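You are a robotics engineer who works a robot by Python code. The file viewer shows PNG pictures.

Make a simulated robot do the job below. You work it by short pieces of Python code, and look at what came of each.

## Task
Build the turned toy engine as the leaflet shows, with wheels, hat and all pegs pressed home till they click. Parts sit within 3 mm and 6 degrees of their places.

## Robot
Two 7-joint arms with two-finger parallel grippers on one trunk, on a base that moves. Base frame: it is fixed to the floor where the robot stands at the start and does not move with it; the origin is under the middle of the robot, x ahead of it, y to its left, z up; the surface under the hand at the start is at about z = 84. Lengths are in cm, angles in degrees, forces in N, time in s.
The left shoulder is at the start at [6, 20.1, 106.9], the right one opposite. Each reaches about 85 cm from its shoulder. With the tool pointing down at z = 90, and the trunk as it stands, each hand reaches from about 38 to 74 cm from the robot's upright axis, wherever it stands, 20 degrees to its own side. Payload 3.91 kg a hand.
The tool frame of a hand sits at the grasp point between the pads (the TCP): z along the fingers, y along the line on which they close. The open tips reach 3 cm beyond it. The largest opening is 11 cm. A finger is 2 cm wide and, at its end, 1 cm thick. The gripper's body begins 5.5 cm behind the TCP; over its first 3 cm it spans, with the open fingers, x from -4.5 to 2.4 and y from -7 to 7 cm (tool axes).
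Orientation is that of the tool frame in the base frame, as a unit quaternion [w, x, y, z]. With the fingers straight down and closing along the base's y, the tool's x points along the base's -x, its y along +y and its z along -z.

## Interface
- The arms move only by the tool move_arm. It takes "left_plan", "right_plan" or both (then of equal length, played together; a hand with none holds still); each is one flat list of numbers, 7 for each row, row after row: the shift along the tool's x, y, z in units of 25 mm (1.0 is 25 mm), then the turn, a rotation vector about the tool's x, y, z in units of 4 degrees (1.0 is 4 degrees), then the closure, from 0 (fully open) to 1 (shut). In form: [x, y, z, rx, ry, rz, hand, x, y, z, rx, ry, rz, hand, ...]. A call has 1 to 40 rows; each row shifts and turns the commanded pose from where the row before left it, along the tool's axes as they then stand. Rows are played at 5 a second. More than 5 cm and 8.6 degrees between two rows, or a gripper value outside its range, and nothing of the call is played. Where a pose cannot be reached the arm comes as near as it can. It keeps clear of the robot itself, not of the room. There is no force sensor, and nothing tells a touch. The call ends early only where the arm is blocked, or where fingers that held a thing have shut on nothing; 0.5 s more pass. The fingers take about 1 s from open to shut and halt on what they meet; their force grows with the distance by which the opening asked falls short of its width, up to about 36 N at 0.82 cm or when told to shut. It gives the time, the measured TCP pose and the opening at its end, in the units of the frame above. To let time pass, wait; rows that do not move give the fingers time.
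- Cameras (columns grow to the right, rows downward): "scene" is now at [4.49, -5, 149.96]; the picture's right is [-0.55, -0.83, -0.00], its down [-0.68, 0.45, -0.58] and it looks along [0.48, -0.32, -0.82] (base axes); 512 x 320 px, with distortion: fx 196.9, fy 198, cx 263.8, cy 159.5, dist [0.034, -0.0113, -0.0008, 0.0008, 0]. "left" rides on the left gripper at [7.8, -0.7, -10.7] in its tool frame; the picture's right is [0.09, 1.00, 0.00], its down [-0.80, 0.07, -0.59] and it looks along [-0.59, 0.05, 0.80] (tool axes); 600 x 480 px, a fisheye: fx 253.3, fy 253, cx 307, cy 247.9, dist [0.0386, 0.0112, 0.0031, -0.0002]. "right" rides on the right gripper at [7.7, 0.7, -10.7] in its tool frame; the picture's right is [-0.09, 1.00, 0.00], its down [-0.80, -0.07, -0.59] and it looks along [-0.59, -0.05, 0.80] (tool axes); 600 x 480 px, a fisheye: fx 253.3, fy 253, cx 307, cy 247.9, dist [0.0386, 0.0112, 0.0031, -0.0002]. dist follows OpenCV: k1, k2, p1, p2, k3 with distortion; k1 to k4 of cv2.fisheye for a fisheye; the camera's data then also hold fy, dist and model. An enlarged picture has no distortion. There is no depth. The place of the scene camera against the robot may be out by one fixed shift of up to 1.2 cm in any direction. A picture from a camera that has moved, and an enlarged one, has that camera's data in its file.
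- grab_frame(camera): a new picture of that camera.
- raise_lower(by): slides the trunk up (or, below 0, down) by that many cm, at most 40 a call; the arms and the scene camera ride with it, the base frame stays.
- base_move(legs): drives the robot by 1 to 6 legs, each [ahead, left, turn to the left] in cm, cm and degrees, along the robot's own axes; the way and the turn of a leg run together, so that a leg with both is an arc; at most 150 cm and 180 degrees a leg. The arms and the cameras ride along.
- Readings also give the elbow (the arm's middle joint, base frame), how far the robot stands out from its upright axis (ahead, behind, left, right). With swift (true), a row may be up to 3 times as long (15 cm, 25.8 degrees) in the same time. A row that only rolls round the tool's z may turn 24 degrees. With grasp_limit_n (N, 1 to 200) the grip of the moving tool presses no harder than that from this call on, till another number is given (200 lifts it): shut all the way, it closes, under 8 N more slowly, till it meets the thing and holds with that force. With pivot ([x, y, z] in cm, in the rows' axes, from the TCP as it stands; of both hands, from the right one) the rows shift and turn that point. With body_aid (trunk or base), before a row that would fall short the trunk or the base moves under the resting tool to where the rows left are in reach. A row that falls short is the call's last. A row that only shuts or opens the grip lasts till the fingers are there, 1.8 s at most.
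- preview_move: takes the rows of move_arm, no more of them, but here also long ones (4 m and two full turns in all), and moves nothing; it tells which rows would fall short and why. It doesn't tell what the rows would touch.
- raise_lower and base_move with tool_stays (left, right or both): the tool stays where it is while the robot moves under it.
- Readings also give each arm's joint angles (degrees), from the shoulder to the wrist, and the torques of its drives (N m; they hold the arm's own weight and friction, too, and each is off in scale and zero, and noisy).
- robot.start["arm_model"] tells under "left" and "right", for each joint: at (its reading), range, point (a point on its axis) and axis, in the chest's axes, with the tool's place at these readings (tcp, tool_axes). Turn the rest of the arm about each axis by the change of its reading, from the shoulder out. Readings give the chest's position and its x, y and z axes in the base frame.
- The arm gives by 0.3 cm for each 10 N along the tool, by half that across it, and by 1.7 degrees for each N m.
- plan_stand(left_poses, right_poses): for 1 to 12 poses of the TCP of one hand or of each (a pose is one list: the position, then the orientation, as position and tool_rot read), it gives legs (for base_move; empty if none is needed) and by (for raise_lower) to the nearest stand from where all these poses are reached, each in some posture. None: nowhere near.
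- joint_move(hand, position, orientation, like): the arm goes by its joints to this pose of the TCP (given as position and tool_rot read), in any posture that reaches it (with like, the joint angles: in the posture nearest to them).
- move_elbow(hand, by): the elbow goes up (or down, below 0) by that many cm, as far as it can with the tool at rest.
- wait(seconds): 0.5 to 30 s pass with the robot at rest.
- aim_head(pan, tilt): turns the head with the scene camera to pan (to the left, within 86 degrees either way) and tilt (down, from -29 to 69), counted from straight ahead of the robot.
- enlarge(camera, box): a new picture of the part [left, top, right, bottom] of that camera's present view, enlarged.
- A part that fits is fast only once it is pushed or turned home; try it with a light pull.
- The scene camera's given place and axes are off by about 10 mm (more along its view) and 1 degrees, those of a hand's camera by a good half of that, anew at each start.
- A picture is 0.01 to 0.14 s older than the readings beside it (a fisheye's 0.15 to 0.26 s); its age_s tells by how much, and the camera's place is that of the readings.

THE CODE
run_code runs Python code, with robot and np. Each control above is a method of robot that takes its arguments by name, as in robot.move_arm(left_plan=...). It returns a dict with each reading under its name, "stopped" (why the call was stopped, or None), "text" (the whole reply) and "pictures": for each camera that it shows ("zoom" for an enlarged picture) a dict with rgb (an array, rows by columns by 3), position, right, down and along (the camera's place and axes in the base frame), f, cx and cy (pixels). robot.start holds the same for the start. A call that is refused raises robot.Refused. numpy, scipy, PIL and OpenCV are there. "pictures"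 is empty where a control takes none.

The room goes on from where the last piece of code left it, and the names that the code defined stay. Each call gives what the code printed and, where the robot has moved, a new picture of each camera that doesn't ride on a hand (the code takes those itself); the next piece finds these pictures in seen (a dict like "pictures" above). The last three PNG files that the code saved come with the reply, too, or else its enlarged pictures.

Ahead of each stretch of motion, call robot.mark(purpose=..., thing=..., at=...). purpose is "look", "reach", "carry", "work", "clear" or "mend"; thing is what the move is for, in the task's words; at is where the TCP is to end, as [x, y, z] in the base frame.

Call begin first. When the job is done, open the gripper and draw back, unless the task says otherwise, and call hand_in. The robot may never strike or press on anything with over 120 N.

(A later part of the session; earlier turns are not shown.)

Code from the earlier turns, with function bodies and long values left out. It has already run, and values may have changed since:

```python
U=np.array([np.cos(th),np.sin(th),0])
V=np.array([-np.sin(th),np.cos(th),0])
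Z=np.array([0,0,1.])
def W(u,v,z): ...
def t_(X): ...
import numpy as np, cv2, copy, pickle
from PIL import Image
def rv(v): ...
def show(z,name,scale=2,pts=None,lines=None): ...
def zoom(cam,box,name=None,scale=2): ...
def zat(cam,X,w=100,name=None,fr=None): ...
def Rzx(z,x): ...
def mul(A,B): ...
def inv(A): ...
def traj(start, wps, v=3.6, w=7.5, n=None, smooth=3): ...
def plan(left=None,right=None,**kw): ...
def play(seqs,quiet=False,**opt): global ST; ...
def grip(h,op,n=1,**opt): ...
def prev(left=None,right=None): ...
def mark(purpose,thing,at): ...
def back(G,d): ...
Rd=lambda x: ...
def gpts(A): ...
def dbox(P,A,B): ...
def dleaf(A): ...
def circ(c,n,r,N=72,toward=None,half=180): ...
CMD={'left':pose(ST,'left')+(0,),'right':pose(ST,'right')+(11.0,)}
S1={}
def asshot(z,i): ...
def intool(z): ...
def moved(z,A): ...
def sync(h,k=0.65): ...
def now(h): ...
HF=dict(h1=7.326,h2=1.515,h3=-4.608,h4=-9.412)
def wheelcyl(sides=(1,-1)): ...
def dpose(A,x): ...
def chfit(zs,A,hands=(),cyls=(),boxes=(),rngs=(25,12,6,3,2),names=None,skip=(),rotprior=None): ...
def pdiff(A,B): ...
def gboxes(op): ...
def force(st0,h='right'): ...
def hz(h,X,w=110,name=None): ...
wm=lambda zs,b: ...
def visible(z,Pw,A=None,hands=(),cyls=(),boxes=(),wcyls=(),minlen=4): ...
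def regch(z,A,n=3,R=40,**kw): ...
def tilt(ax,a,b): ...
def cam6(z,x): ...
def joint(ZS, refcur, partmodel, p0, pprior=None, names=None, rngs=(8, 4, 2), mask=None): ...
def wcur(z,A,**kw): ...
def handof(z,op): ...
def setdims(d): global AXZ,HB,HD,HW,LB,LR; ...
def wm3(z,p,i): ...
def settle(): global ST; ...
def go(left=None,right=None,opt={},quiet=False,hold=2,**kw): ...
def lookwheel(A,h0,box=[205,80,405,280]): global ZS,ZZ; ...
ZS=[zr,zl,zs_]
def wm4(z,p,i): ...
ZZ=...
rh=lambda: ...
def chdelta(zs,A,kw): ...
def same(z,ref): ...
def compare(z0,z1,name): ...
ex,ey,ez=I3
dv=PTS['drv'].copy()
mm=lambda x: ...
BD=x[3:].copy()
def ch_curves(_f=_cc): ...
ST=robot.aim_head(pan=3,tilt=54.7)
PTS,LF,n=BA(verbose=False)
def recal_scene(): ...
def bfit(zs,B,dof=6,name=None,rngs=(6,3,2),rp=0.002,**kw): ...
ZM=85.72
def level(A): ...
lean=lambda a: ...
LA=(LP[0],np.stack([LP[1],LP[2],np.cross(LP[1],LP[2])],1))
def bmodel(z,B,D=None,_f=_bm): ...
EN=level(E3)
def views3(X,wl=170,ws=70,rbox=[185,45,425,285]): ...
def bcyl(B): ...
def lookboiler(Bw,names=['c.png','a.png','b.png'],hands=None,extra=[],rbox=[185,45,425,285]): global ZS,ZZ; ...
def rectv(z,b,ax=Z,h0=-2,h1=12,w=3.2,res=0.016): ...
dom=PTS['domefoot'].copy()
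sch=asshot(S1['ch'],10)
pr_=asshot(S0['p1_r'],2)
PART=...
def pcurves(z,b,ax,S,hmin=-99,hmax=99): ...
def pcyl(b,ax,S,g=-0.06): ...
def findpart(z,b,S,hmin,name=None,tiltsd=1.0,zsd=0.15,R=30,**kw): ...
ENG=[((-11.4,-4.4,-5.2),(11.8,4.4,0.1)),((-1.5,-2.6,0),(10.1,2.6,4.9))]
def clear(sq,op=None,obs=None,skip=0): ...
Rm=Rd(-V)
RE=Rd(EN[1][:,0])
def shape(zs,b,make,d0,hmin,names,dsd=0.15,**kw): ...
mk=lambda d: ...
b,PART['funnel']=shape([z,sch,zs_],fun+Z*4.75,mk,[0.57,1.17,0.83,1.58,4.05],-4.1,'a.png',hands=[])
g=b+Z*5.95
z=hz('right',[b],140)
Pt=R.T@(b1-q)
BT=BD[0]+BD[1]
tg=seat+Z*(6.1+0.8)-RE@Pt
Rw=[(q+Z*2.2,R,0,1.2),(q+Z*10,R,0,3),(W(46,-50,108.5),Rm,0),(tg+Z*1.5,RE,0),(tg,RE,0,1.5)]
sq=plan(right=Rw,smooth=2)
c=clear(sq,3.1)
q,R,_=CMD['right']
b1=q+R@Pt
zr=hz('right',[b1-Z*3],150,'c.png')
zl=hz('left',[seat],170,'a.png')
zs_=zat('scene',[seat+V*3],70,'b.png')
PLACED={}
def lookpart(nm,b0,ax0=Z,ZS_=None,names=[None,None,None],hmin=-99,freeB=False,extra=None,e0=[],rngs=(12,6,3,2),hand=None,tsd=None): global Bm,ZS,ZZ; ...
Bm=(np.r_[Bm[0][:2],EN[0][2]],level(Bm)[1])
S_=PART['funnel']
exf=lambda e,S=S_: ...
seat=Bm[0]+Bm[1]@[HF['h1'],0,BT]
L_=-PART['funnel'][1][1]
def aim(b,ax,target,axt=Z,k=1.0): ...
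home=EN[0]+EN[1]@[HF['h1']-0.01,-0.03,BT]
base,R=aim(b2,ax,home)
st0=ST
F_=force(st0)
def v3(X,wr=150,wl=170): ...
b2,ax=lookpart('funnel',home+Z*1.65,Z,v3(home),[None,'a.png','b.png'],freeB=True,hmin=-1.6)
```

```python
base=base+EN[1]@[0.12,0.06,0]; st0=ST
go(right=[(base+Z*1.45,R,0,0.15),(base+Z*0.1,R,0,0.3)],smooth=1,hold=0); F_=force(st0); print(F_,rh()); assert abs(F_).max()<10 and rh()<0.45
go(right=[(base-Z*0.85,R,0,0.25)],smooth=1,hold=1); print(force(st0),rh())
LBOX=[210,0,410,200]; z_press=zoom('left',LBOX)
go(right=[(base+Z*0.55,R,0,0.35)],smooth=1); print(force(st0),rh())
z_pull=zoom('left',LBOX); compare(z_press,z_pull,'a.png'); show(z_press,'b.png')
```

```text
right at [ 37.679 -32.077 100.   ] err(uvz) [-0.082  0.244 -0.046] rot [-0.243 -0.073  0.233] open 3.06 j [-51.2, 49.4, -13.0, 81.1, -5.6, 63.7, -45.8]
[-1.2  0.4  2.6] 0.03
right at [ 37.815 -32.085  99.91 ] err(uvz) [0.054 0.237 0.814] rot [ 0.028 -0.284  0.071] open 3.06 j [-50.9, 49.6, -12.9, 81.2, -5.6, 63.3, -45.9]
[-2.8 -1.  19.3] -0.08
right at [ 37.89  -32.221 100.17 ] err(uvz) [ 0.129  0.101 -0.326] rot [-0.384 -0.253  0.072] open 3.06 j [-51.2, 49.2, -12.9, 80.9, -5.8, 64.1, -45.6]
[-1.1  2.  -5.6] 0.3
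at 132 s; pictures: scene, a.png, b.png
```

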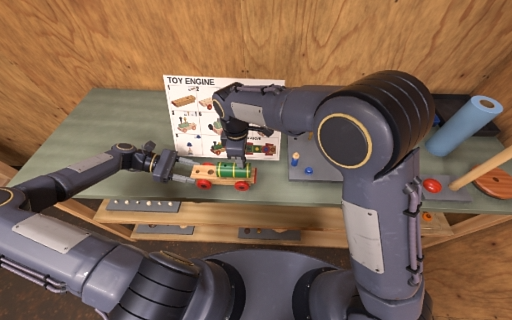

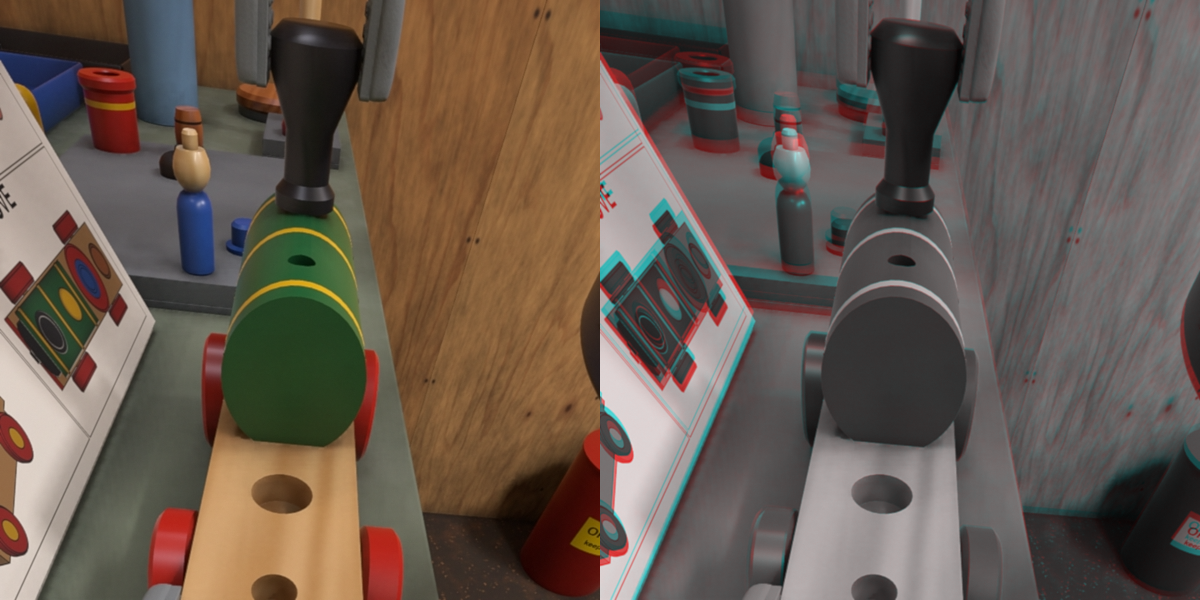

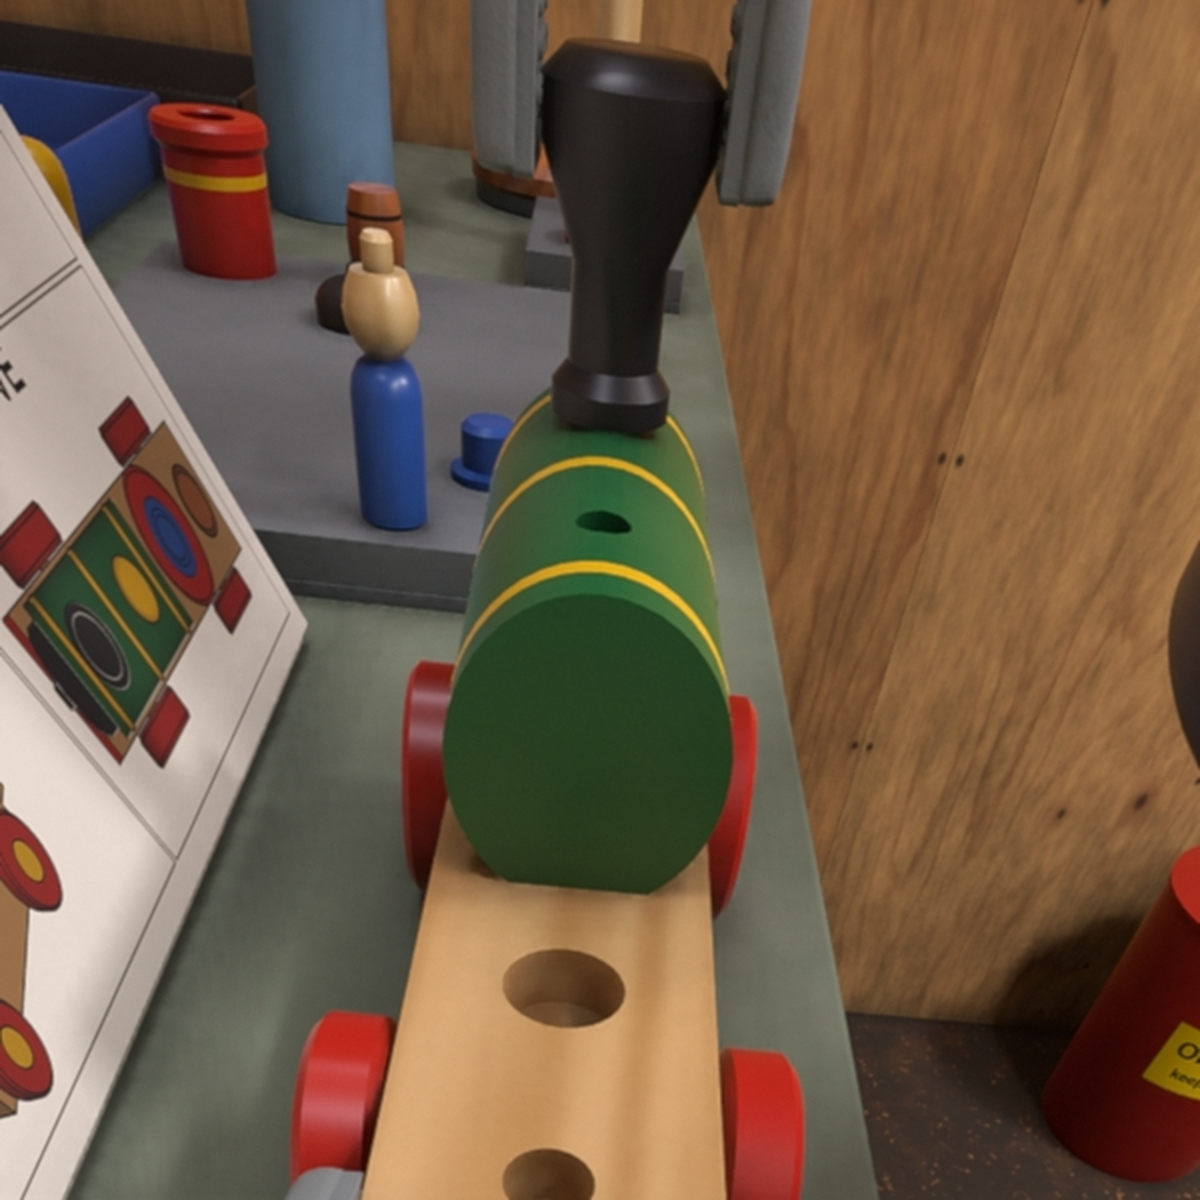

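```python
go(right=[(base-Z*0.08,R,0,0.35)],smooth=1,hold=0)
mark('clear','black funnel peg',base+Z*4); grip('right',4.6); sync('right',0.5); q,R,_=CMD['right']
PLACED['funnel']=(EN[0]+EN[1]@[HF['h1'],0,BT],Z); ENG.append(((5.7,-1.6,4.8),(8.95,1.6,9.2)))
OBS=np.concatenate([circ(dom+Z*6.0,Z,1.3),[dom+Z*7.1],circ(dv+Z*6,Z,1.3),[dv+Z*7]])
gd=dom+Z*(4.75+3.3)
Rw=[(q+Z*3.5,R,4.6,2.0),(W(47,-52,102),Rm,4.2),(gd+Z*3.8,Rm,4.2,3)]
sq=plan(right=Rw,smooth=2); c=clear(sq,obs=OBS); assert c['leaf']>1.8 and c['eng']>0.4 and c['obs']>1
mark('reach','yellow dome peg',gd); go(right=Rw,smooth=2); sync('right',0.5)
z=hz('right',[dom+Z*4],130); zs_=zat('scene',[dom+Z*4],64)
mk=lambda d:[(d[0],-5.9,0,'sn'),(d[1],0,d[2],'sn'),(1.0,1.2,1.9,'')]
b,PART['dome']=shape([z,pr_,sch],dom+Z*4.75,mk,[0.43,1.3,1.0],-4.1,'a.png',hands=[]); print(t_(b),t_(dom))
```

```text
right at [ 37.704 -32.298  99.91 ] err(uvz) [-0.058  0.023  0.044] rot [-0.063 -0.214  0.071] open 3.06 j [-51.6, 49.5, -13.9, 81.5, -4.7, 63.0, -46.5]
right at [ 37.754 -32.337  99.87 ] err(uvz) [-0.007 -0.016  0.004] rot [ 0.078 -0.033 -0.09 ] open 4.64 j [-51.5, 49.6, -14.0, 81.3, -4.6, 63.3, -46.4]
15 {'leaf': 5.44, 'left': 17.72, 'eng': 0.67, 'low': 94.57, 'obs': 2.46}
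right at [ 58.941 -58.117  97.67 ] err(uvz) [0.056 0.022 0.1  ] rot [-0.141 -0.181 -0.129] open 4.37 j [-15.7, 57.4, -16.7, 51.5, -6.4, 74.3, -82.1]
fit n 278 / 282 median px 0.22
[ 0.9 -2.7  0.2  1.3] [0.429 1.28  1.   ]
[ 58.769 -58.203  90.47 ] [ 58.885 -58.14   85.72 ]
at 137 s; pictures: scene, a.png
```

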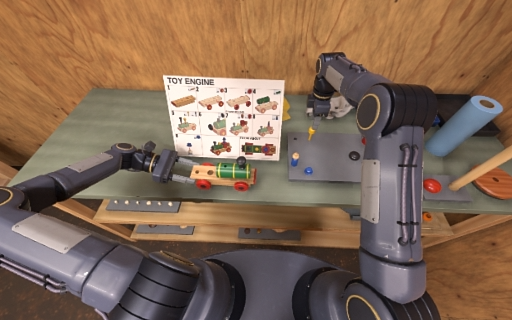

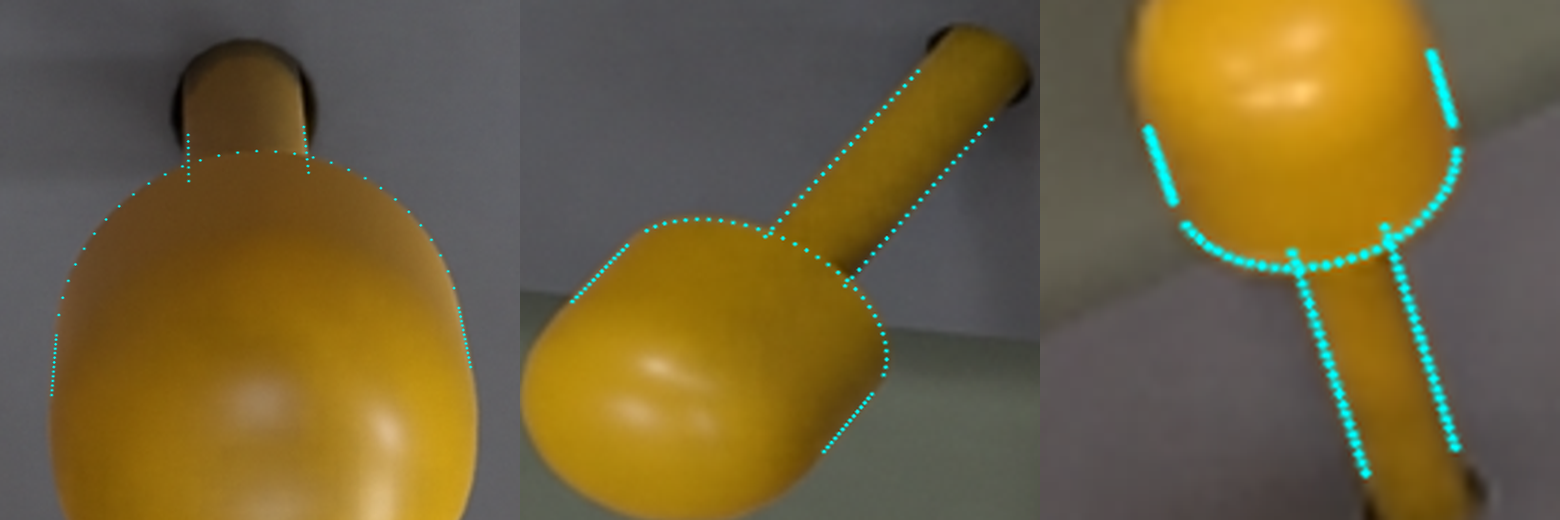

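```python
g=b+Z*3.12
go(right=[(g,Rm,3.7,2)],smooth=2,hold=0); grip('right',0,n=2); sync('right',0.3); assert 2.1<ST['right_opening']<2.7
z=hz('right',[b],140); b1,ax=findpart(z,b,PART['dome'],-4.1,None,tiltsd=0.3,hands=[now('right')])
q,R,_=CMD['right']; Pt=R.T@(b1-q); print('seat in tool',Pt)
seat=Bm[0]+Bm[1]@[HF['h2'],0,BT]; tg=seat+Z*(6.05+0.8)-RE@Pt
Rw=[(q+Z*2.2,R,0,1.2),(q+Z*10.5,R,0,3),(W(46,-42,106.5),Rm,0),(tg+Z*2+U*4-V*1.5,RE,0),(tg+Z*1.2,RE,0),(tg,RE,0,1.5)]
sq=plan(right=Rw,smooth=2); c=clear(sq,2.5)
def partclear(sq,Pt,S,skip=0,obs=None):
    P=np.concatenate([circ(Pt-ez*h,ez,r,12) for r,h0,h1,e in S for h in np.linspace(h0,h1,4)]); o=[]
    for a in sq['right'][skip:]:
        Q=P@a[1].T+a[0]; o.append((dbox(Q,EN,np.array(ENG)),dbox(Q,LA,np.array([((0,0,-3),(42,30,0))])),np.linalg.norm(Q[:,None]-obs[None],axis=2).min() if obs is not None else 99))
    o=np.array(o); print('part to engine',o[:,0].round(1),'leaf',o[:,1].min().round(1),'obs',o[:,2].min().round(1)); return o
DRV=np.concatenate([circ(dv+Z*h,Z,1.3,12) for h in (1,3,5,6)]+[[dv+Z*7]])
o=partclear(sq,Pt,PART['dome'],obs=DRV); assert c['leaf']>1.8 and o[:,0].min()>0.6 and o[:,1:].min()>1.5
mark('carry','yellow dome peg',seat-RE@Pt); go(right=Rw,smooth=2); sync('right',0.5); sync('left',0.3)
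q,R,_=CMD['right']; b1=q+R@Pt
S_=PART['dome']; exd=lambda e,S=S_:[(S[0][0],e[0],0,'sn')]+S[1:]
b2,ax=lookpart('dome',b1,Z,v3(seat+Z*1-V*2,170),['c.png','a.png','b.png'],freeB=True,extra=exd,e0=[-5.88])
seat=Bm[0]+Bm[1]@[HF['h2'],0,BT]; print('tip-hole',EN[1].T@(b2-ax*6.03-seat))
```

```text
right at [ 58.853 -58.139  93.55 ] err(uvz) [ 0.085  0.064 -0.04 ] rot [ 0.181 -0.141 -0.129] open 3.7 j [-14.2, 59.6, -16.1, 54.6, -6.4, 68.7, -82.0]
right at [ 58.88  -58.163  93.58 ] err(uvz) [ 0.111  0.04  -0.01 ] rot [ 0.161  0.02  -0.129] open 2.42 j [-14.2, 59.7, -16.1, 54.4, -6.4, 68.9, -82.0]
fit n 47 / 49 median px 0.27
found [ 58.783 -58.314  90.698] moved [ 0.014 -0.111  0.228] tilt [-0.02  0.13]
seat in tool [ 0.111 -0.006  2.896]
19 {'leaf': 3.9, 'left': 15.15, 'eng': 4.13, 'low': 90.91}
part to engine [26.  26.  26.3 26.8 26.9 26.  23.3 20.2 17.1 14.3 11.5  8.4  5.8  3.9  2.8  2.4  2.   1.3  0.9] leaf 4.6 obs 6.8
right at [ 37.377 -26.361 103.65 ] err(uvz) [-0.264  0.019  0.002] rot [ 0.161  0.02  -0.043] open 2.42 j [-55.5, 54.5, -13.2, 67.5, -3.1, 73.3, -42.5]
fit n 1475 / 1490 median px 0.23
  right [-0.015 -0.05   0.125] [1.2 3.2 0.2]
  left [-0.     0.075  0.043] [-0.9 -0.4  3.1]
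  scene [-0.066 -0.055  0.358] [-2.1  1.4 -1.3]
dome seat in engine frame [ 1.348 -0.239 11.393] axis [-0.31  0.1  -0.  ] vs kin [-0.052  0.113 -0.292] extra [-5.878]
 boiler holes [array([0.012, 0.041, 0.   ]), array([ 0.012, -0.052,  0.   ])]
tip-hole [-0.158 -0.197  0.524]
at 144 s; pictures: scene, c.png, a.png, b.png
```

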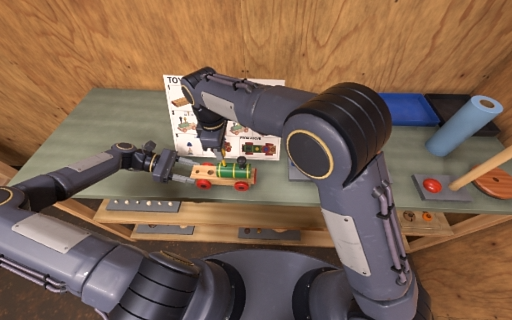

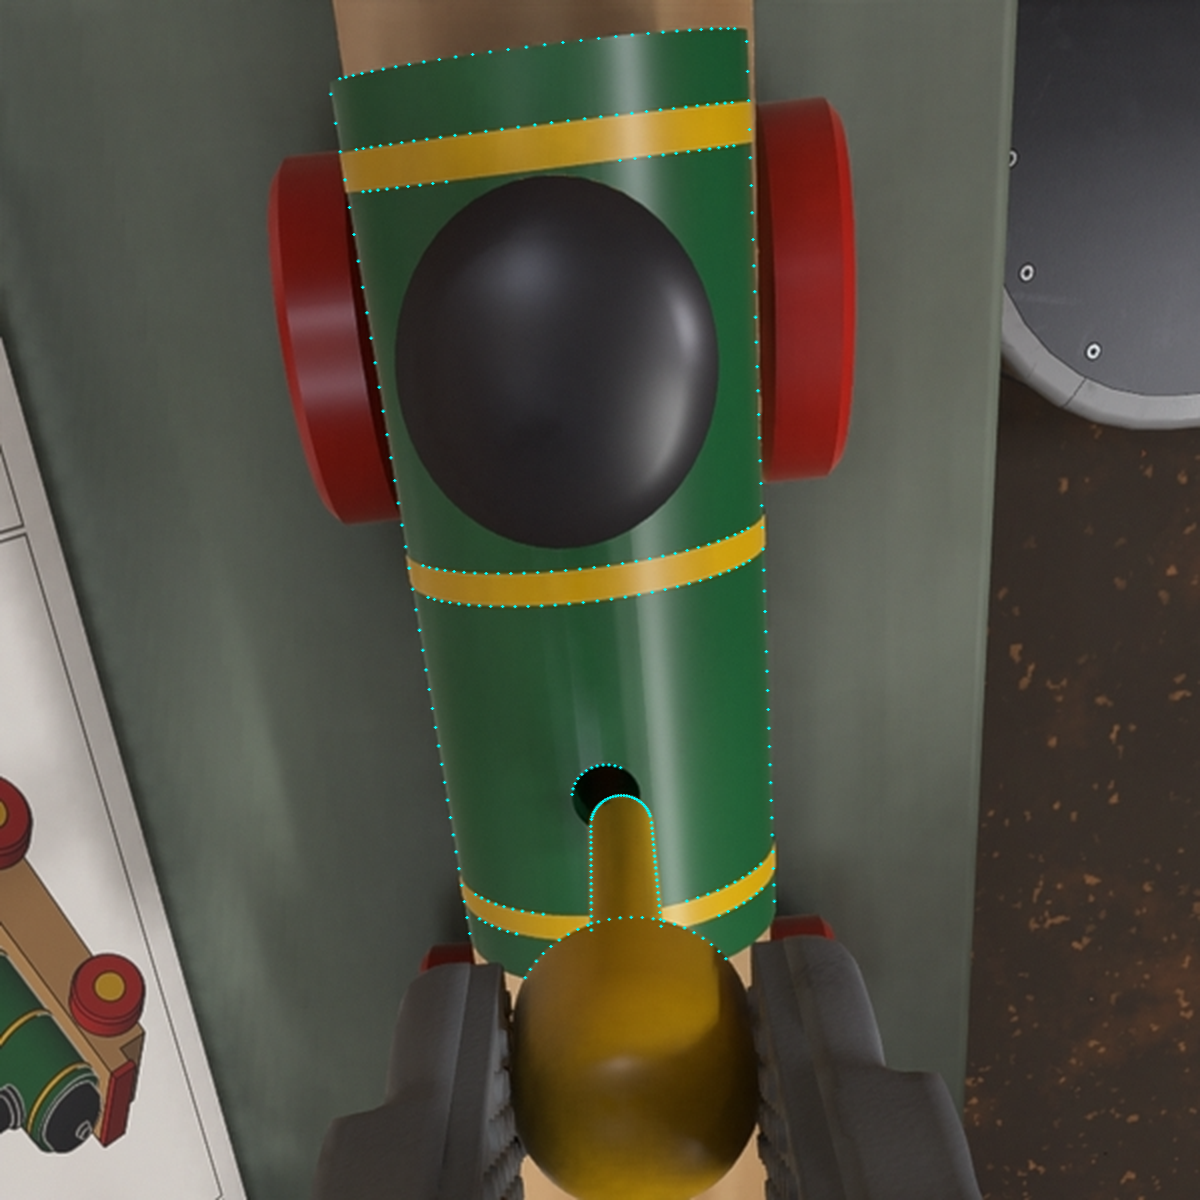

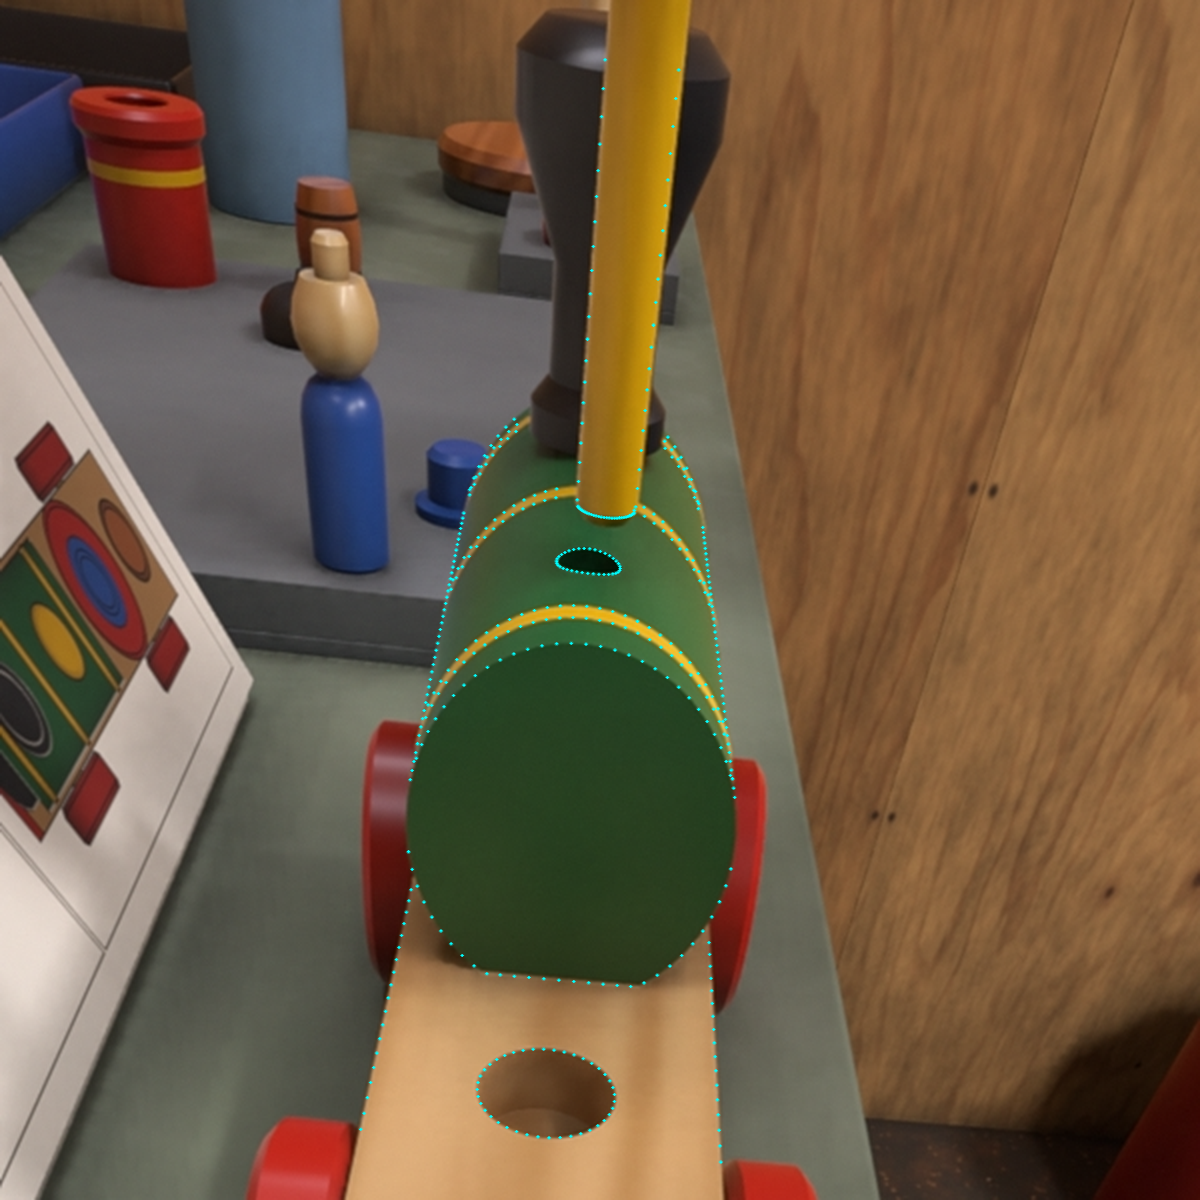

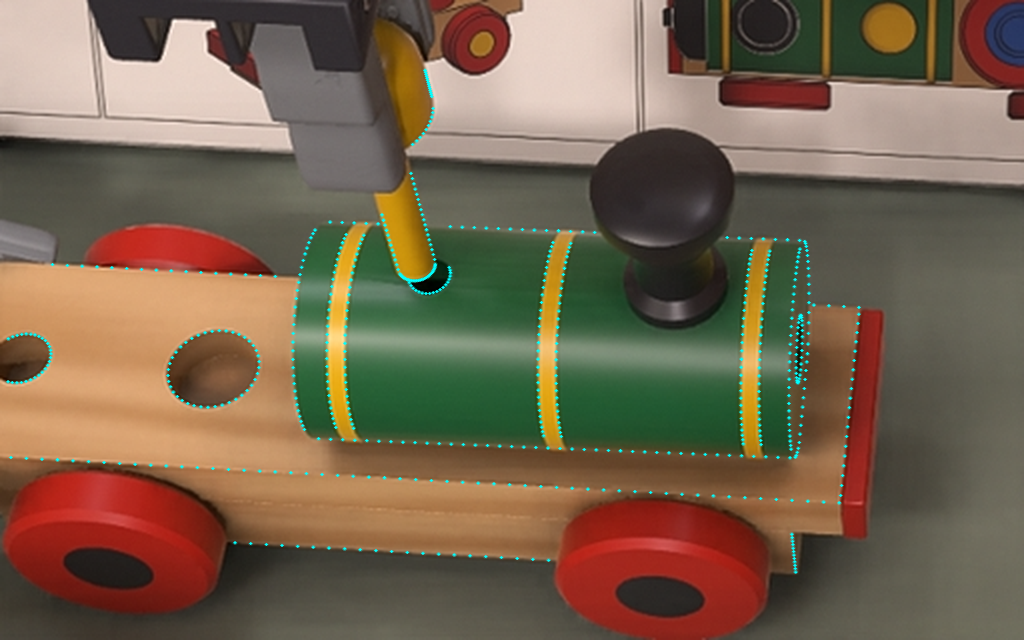

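```python
home=EN[0]+EN[1]@[HF['h2']+0.005,-0.025,BT]
base,R=aim(b2,ax,home); mark('work','yellow dome peg',base)
go(right=[(base+Z*6.25,R,0,0.2)],smooth=1)
b2,ax=lookpart('dome',home+Z*6.25,Z,v3(seat+Z*1-V*2,170),rngs=(8,4,2)); e=b2-ax*5-home; e[2]=0; print('left over',EN[1].T@e); assert np.linalg.norm(e)<0.15
base=base-e*0.8; st0=ST
go(right=[(base+Z*5.4,R,0,0.25)],smooth=1,hold=0); F_=force(st0); print(F_,rh()); assert abs(F_).max()<7 and rh()<5.7
go(right=[(base+Z*1.6,R,0,0.6)],smooth=1); print(force(st0),rh())
b2,ax=lookpart('dome',home+Z*1.6,Z,v3(home-V*2,170),[None,'a.png','b.png'],freeB=True,hmin=-1.6,tsd=0.5)
print('tip-deck hole',EN[1].T@(b2-ax*6.03-EN[0])-[HF['h2'],0,0])
```

```text
right at [ 37.659 -26.373 103.25 ] err(uvz) [-0.091  0.232 -0.09 ] rot [-0.236  0.121  0.01 ] open 2.42 j [-55.1, 54.7, -13.2, 67.5, -3.2, 73.0, -42.8]
fit n 1433 / 1450 median px 0.22
  right [-0.023  0.04   0.164] [ 3.9  0.8 -2.5]
  left [0.017 0.079 0.042] [-0.8  1.   2.2]
  scene [-0.081 -0.052  0.352] [-1.8  1.4 -1.5]
dome seat in engine frame [ 1.483  0.006 11.104] axis [-0.21 -0.03 -0.  ] vs kin [0.031 0.048 0.015] extra []
 boiler holes [array([0.013, 0.043, 0.   ]), array([ 0.014, -0.05 ,  0.   ])]
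left over [-0.03   0.034  0.   ]
right at [ 37.664 -26.392 102.49 ] err(uvz) [-0.059  0.236 -0.   ] rot [-0.236  0.121  0.01 ] open 2.42 j [-55.0, 55.1, -13.1, 68.4, -3.2, 71.7, -42.7]
[-0.2 -0.3  0.5] 5.37
right at [ 37.765 -26.511  98.7  ] err(uvz) [0.043 0.117 0.01 ] rot [-0.236  0.121  0.01 ] open 2.42 j [-54.0, 57.5, -12.7, 71.5, -3.4, 66.1, -42.6]
[ 0.1  0.3 -0.5] 1.53
fit n 1119 / 1134 median px 0.2
  right [0.043 0.005 0.051] [ 0.8  1.1 -3.3]
  left [0.014 0.079 0.049] [-1.   0.8  1.8]
  scene [-0.112 -0.039  0.319] [-1.3  1.6 -1.4]
dome seat in engine frame [1.508 0.046 6.381] axis [ 0.07 -0.11 -0.  ] vs kin [ 0.071  0.023 -0.058] extra []
 boiler holes [array([-0.018,  0.039,  0.   ]), array([-0.018,  0.023,  0.   ])]
tip-deck hole [-0.026  0.058  0.351]
at 148 s; pictures: scene, a.png, b.png
```

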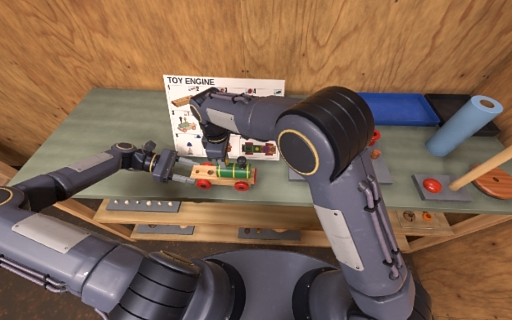

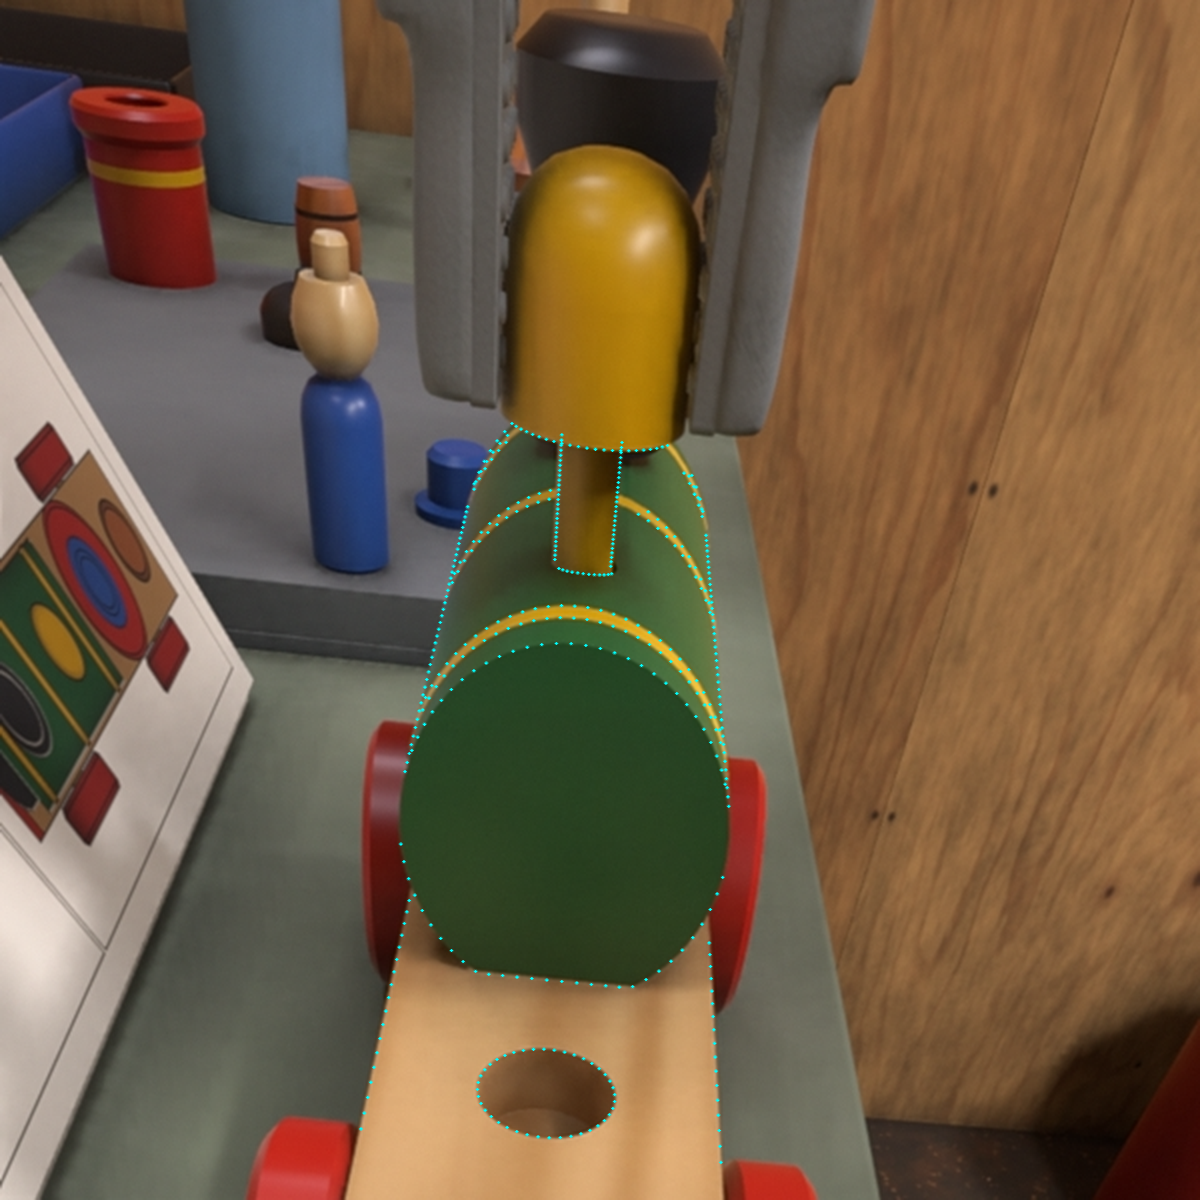

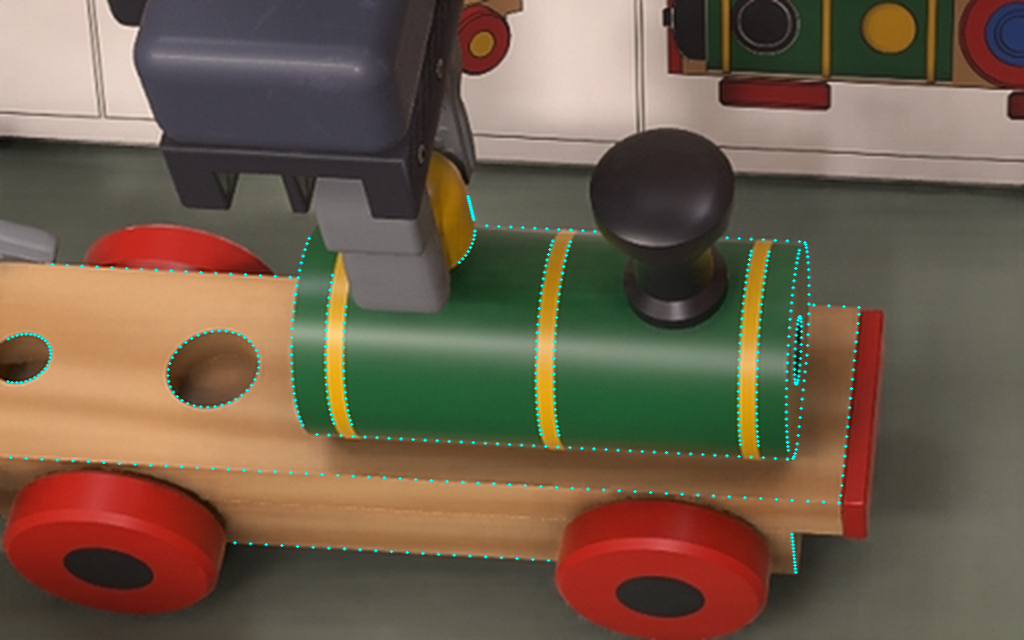

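```python
base=base+EN[1]@[0.02,-0.05,0.05]; st0=ST
go(right=[(base+Z*0.1,R,0,0.3)],smooth=1,hold=0); F_=force(st0); print(F_,rh()); assert abs(F_).max()<10 and rh()<0.45
go(right=[(base-Z*0.85,R,0,0.25)],smooth=1,hold=1); print(force(st0),rh())
z_press=zoom('left',LBOX)
go(right=[(base+Z*0.5,R,0,0.35)],smooth=1); print(force(st0),rh())
z_pull=zoom('left',LBOX); compare(z_press,z_pull,'a.png')
dr=PTS['door'].copy(); dr[2]=ZM
Image.fromarray(np.hstack([rectv(zz,dr,h0=-3,h1=4,w=2.6,res=0.01) for zz in (asshot(S1['door'],12),asshot(S1['L1'],9),asshot(S1['b'],10))])).save('b.png')
```

```text
right at [ 37.617 -26.538  97.2  ] err(uvz) [-0.055  0.111 -0.04 ] rot [-0.236  0.121  0.01 ] open 2.42 j [-53.8, 58.4, -12.6, 72.7, -3.5, 63.9, -42.5]
[ 0.3 -0.4  0.4] 0.07
right at [ 37.712 -26.421  97.09 ] err(uvz) [0.039 0.227 0.8  ] rot [-0.236  0.121  0.081] open 2.42 j [-53.5, 58.8, -12.4, 72.4, -3.5, 63.8, -42.6]
[-1.7 -2.7 17.8] -0.08
right at [ 37.571 -26.518  97.38 ] err(uvz) [-0.101  0.13  -0.26 ] rot [-0.487  0.173 -0.08 ] open 2.42 j [-53.8, 58.3, -12.5, 72.7, -3.7, 64.1, -42.2]
[ 0.9  1.3 -7.4] 0.23
at 153 s; pictures: scene, a.png, b.png
```

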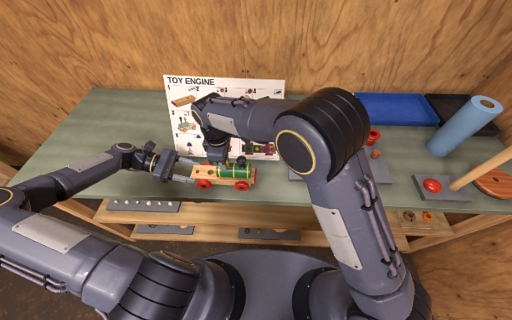

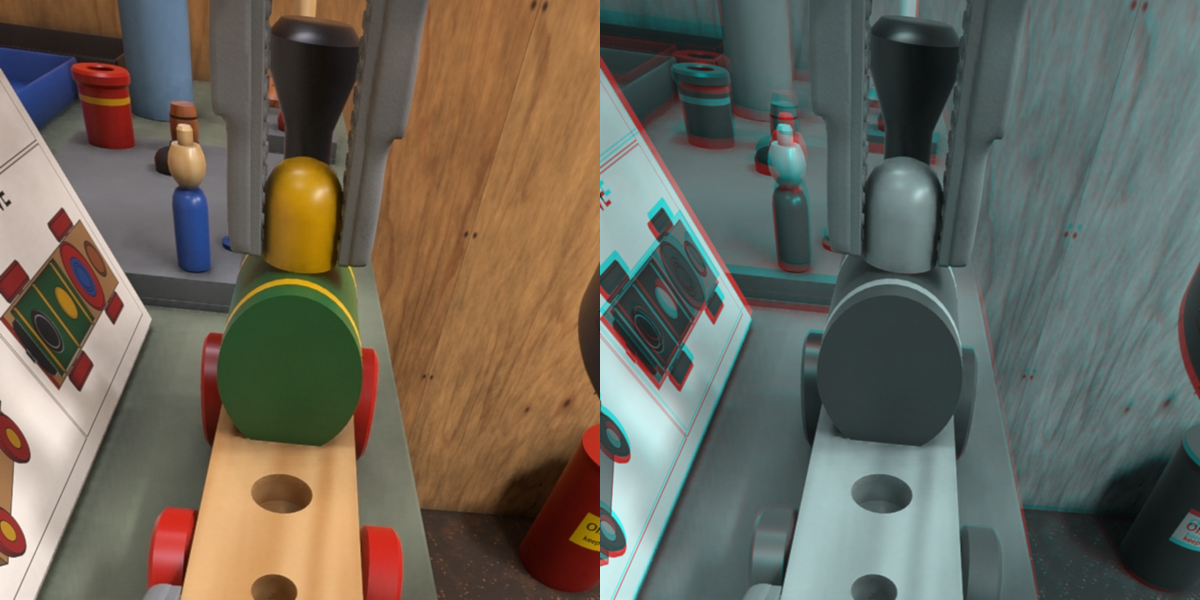

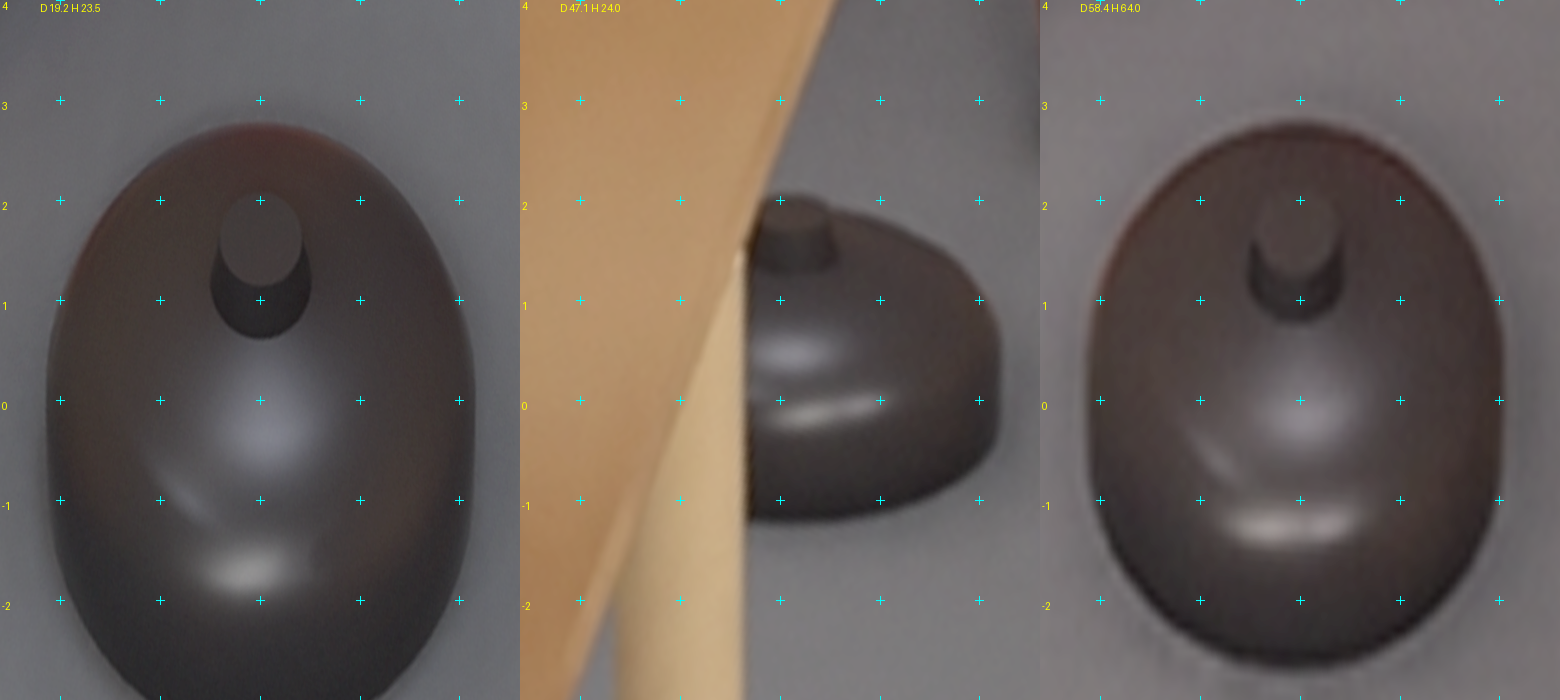

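```python
PLACED['dome']=(EN[0]+EN[1]@[HF['h2'],0,BT],Z); ENG.append(((0.2,-1.3,4.8),(2.85,1.3,7.3)))
PART['door']=[(2.08,0,0.56,'sn'),(0.41,1.3,1.62,'c'),(1.6,0.5,1.05,''),(0.78,-1.08,0,'sn')]
thd=np.radians(14)
def GD(seat,a,e):
    R=Rzx(-a*np.cos(thd)-e*np.sin(thd),e); tipc=seat+a*(0.09+0.97*np.sin(thd))-e*0.3
    return tipc-R[:,2]*3,R
gp=GD(dr,Z,-U); print('pick low',gpts(gp+(5.4,))[:,2].min()-ZM)
hat=PTS['hat'].copy(); hat[2]=ZM; cab=PTS['cab'].copy(); cab[2]=ZM; bar=PTS['barrel'].copy(); bar[2]=ZM
for sh in (0,3,4):
    E_=(EN[0]-EN[1][:,0]*sh,EN[1]); f_=EN[1][:,0]
    for d_ in (0,2.2):
        gi=GD(E_[0]+E_[1]@[BD[2]+d_,0,BD[1]],f_,Z); print(sh,d_,t_(gi[0]),'driver',round(dbox(DRV,gi,gboxes(4.2)),2),'low',gpts(gi+(4.2,))[:,2].min().round(1),'leaf',dleaf(gi+(5.6,)))
E_=(EN[0]-f_*3.5,EN[1]); gi=GD(E_[0]+E_[1]@[BD[2],0,BD[1]],f_,Z); q,R,_=CMD['right']
seq=[(q+Z*8,R,4),(W(48,-60,103),Rd(-V-U),5),back(gp,4)+(5.4,),gp+(5.4,),(gp[0]+Z*12,gp[1],4),(gi[0]+Z*10+f_*6,gi[1],4),(gi[0]+f_*2,gi[1],4),gi+(4,),(gi[0]+f_*2+Z*10,gi[1],5),(W(50,-65,103),Rd(-U),6),(cab+Z*6,Rm,6),(cab+Z*16,Rm,6),(E_[0]+E_[1]@[-4.6,0,16],RE,5),(E_[0]+E_[1]@[-9.4,0,10],RE,3),(E_[0]+E_[1]@[-9.4,0,3],RE,3)]
prev(right=seq)
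```

```text
pick low 0.08274234313201134
0 0 [ 37.718 -38.334  91.723] driver 1.23 low 89.1 leaf 5.67
0 2.2 [ 37.714 -40.534  91.723] driver 0.14 low 89.1 leaf 6.42
3 0 [ 37.722 -35.334  91.723] driver 1.92 low 89.1 leaf 5.58
3 2.2 [ 37.719 -37.534  91.723] driver 1.92 low 89.1 leaf 5.59
4 0 [ 37.724 -34.334  91.723] driver 1.92 low 89.1 leaf 5.58
4 2.2 [ 37.72  -36.534  91.723] driver 1.92 low 89.1 leaf 5.59
every row is in reach
at 153 s; pictures: scene
```

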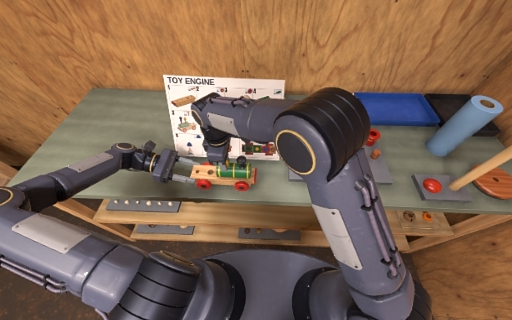

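```python
go(right=[(base-Z*0.08,R,0,0.35)],smooth=1,hold=0)
mark('clear','yellow dome peg',base+Z*6); grip('right',4.2); sync('right',0.5); q,R,_=CMD['right']
Rw=[(q+Z*7,R,4.4,2.5),(W(47,-58,103),Rd(-V-U*1.5),5.2),(gp[0]+Z*8,gp[1],5.6),(gp[0]+Z*3,gp[1],5.6,2.5)]
sq=plan(right=Rw,smooth=2); c=clear(sq,obs=DRV); assert c['leaf']>1.8 and c['eng']>0.05 and c['obs']>1.5
l0=CMD['left']; ls=traj(l0,[(l0[0]-f_*3.2,l0[1],0,0.5)],smooth=2); N=len(sq['right'])+2
ls=[l0]*7+ls; assert len(ls)<=N
mark('reach','black front cap',gp[0]); play({'right':sq['right']+[sq['right'][-1]]*2,'left':ls+[ls[-1]]*(N-len(ls))}); sync('right',0.5); sync('left',0.4)
def moveEN(E):
    global EN,Bm
    T=mul(E,inv(EN)); Bm=mul(T,Bm)
    for k,(b,a) in PLACED.items(): PLACED[k]=(T[0]+T[1]@b,T[1]@a)
    EN=E
def refitEN(names=None):
    occ=[(EN[1].T@(b-EN[0]),EN[1].T@a,r,h0,h1) for b,a,r,h0,h1 in [bcyl(Bm)]+sum([pcyl(b,a,PART[k],0.12) for k,(b,a) in PLACED.items()],[])]
    zs=[moved(intool(zoom('left',[195,50,415,270])),CMD['left']),zat('scene',[EN[0]],80)]; out=[]
    for z,nm in zip(zs,names or [None,None]):
        out.append(chfit([z],EN,hands=[now('left'),now('right')],cyls=wheelcyl()+occ,rngs=(12,6,3,2),names=[nm])); print(z['cam'],pdiff(out[-1],EN))
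    return out
moveEN((EN[0]-f_*3.2,EN[1])); E1,E2=refitEN([None,'b.png'])
z=hz('right',[dr+Z*0.6],130,'c.png')
mk=lambda d:[(d[0],0,0.56,'sn'),(d[1],1.3,d[2],'c'),(1.6,0.5,1.05,'')]
b,S_=shape([z,asshot(S1['door'],12),asshot(S1['b'],10)],dr,mk,[2.08,0.41,1.62],0,'a.png',hands=[now('right')]); print(t_(b),t_(dr))
```

```text
right at [ 37.681 -26.378  97.16 ] err(uvz) [0.008 0.271 0.1  ] rot [-0.055 -0.02   0.081] open 2.42 j [-53.4, 58.5, -12.3, 72.6, -3.6, 63.7, -42.5]
right at [ 37.668 -26.453  97.05 ] err(uvz) [-0.004  0.196 -0.01 ] rot [-0.075  0.141  0.081] open 4.24 j [-53.4, 58.6, -12.2, 72.6, -3.6, 63.7, -42.5]
22 {'leaf': 9.07, 'left': 11.35, 'eng': 0.68, 'low': 88.8, 'obs': 7.46}
right at [ 50.742 -75.332  92.06 ] err(uvz) [0.211 0.135 0.104] rot [-0.156  0.089  0.089] open 5.44 j [-11.8, 41.2, -36.4, 89.7, 12.7, 36.3, -25.0]
left at [37.606 -9.422 89.25 ] err(uvz) [-0.144 -0.075  0.065] rot [ 0.126 -0.038 -0.103] open 5.59 j [72.6, 60.7, 50.9, 81.5, -2.5, 79.2, 61.1]
fit n 190 / 190 median px 0.12
left (array([ 0.037, -0.001,  0.04 ]), array([-0.2 , -0.12,  0.03]))
fit n 233 / 234 median px 0.12
scene (array([ 0.042, -0.017, -0.05 ]), array([-0.01, -0.09, -0.13]))
fit n 280 / 292 median px 0.16
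[ 1.7 -3.8 -0.4  1.4] [2.083 0.402 2.01 ]
[ 50.615 -75.355  85.72 ] [ 50.956 -75.467  85.72 ]
at 160 s; pictures: scene, b.png, c.png, a.png
```

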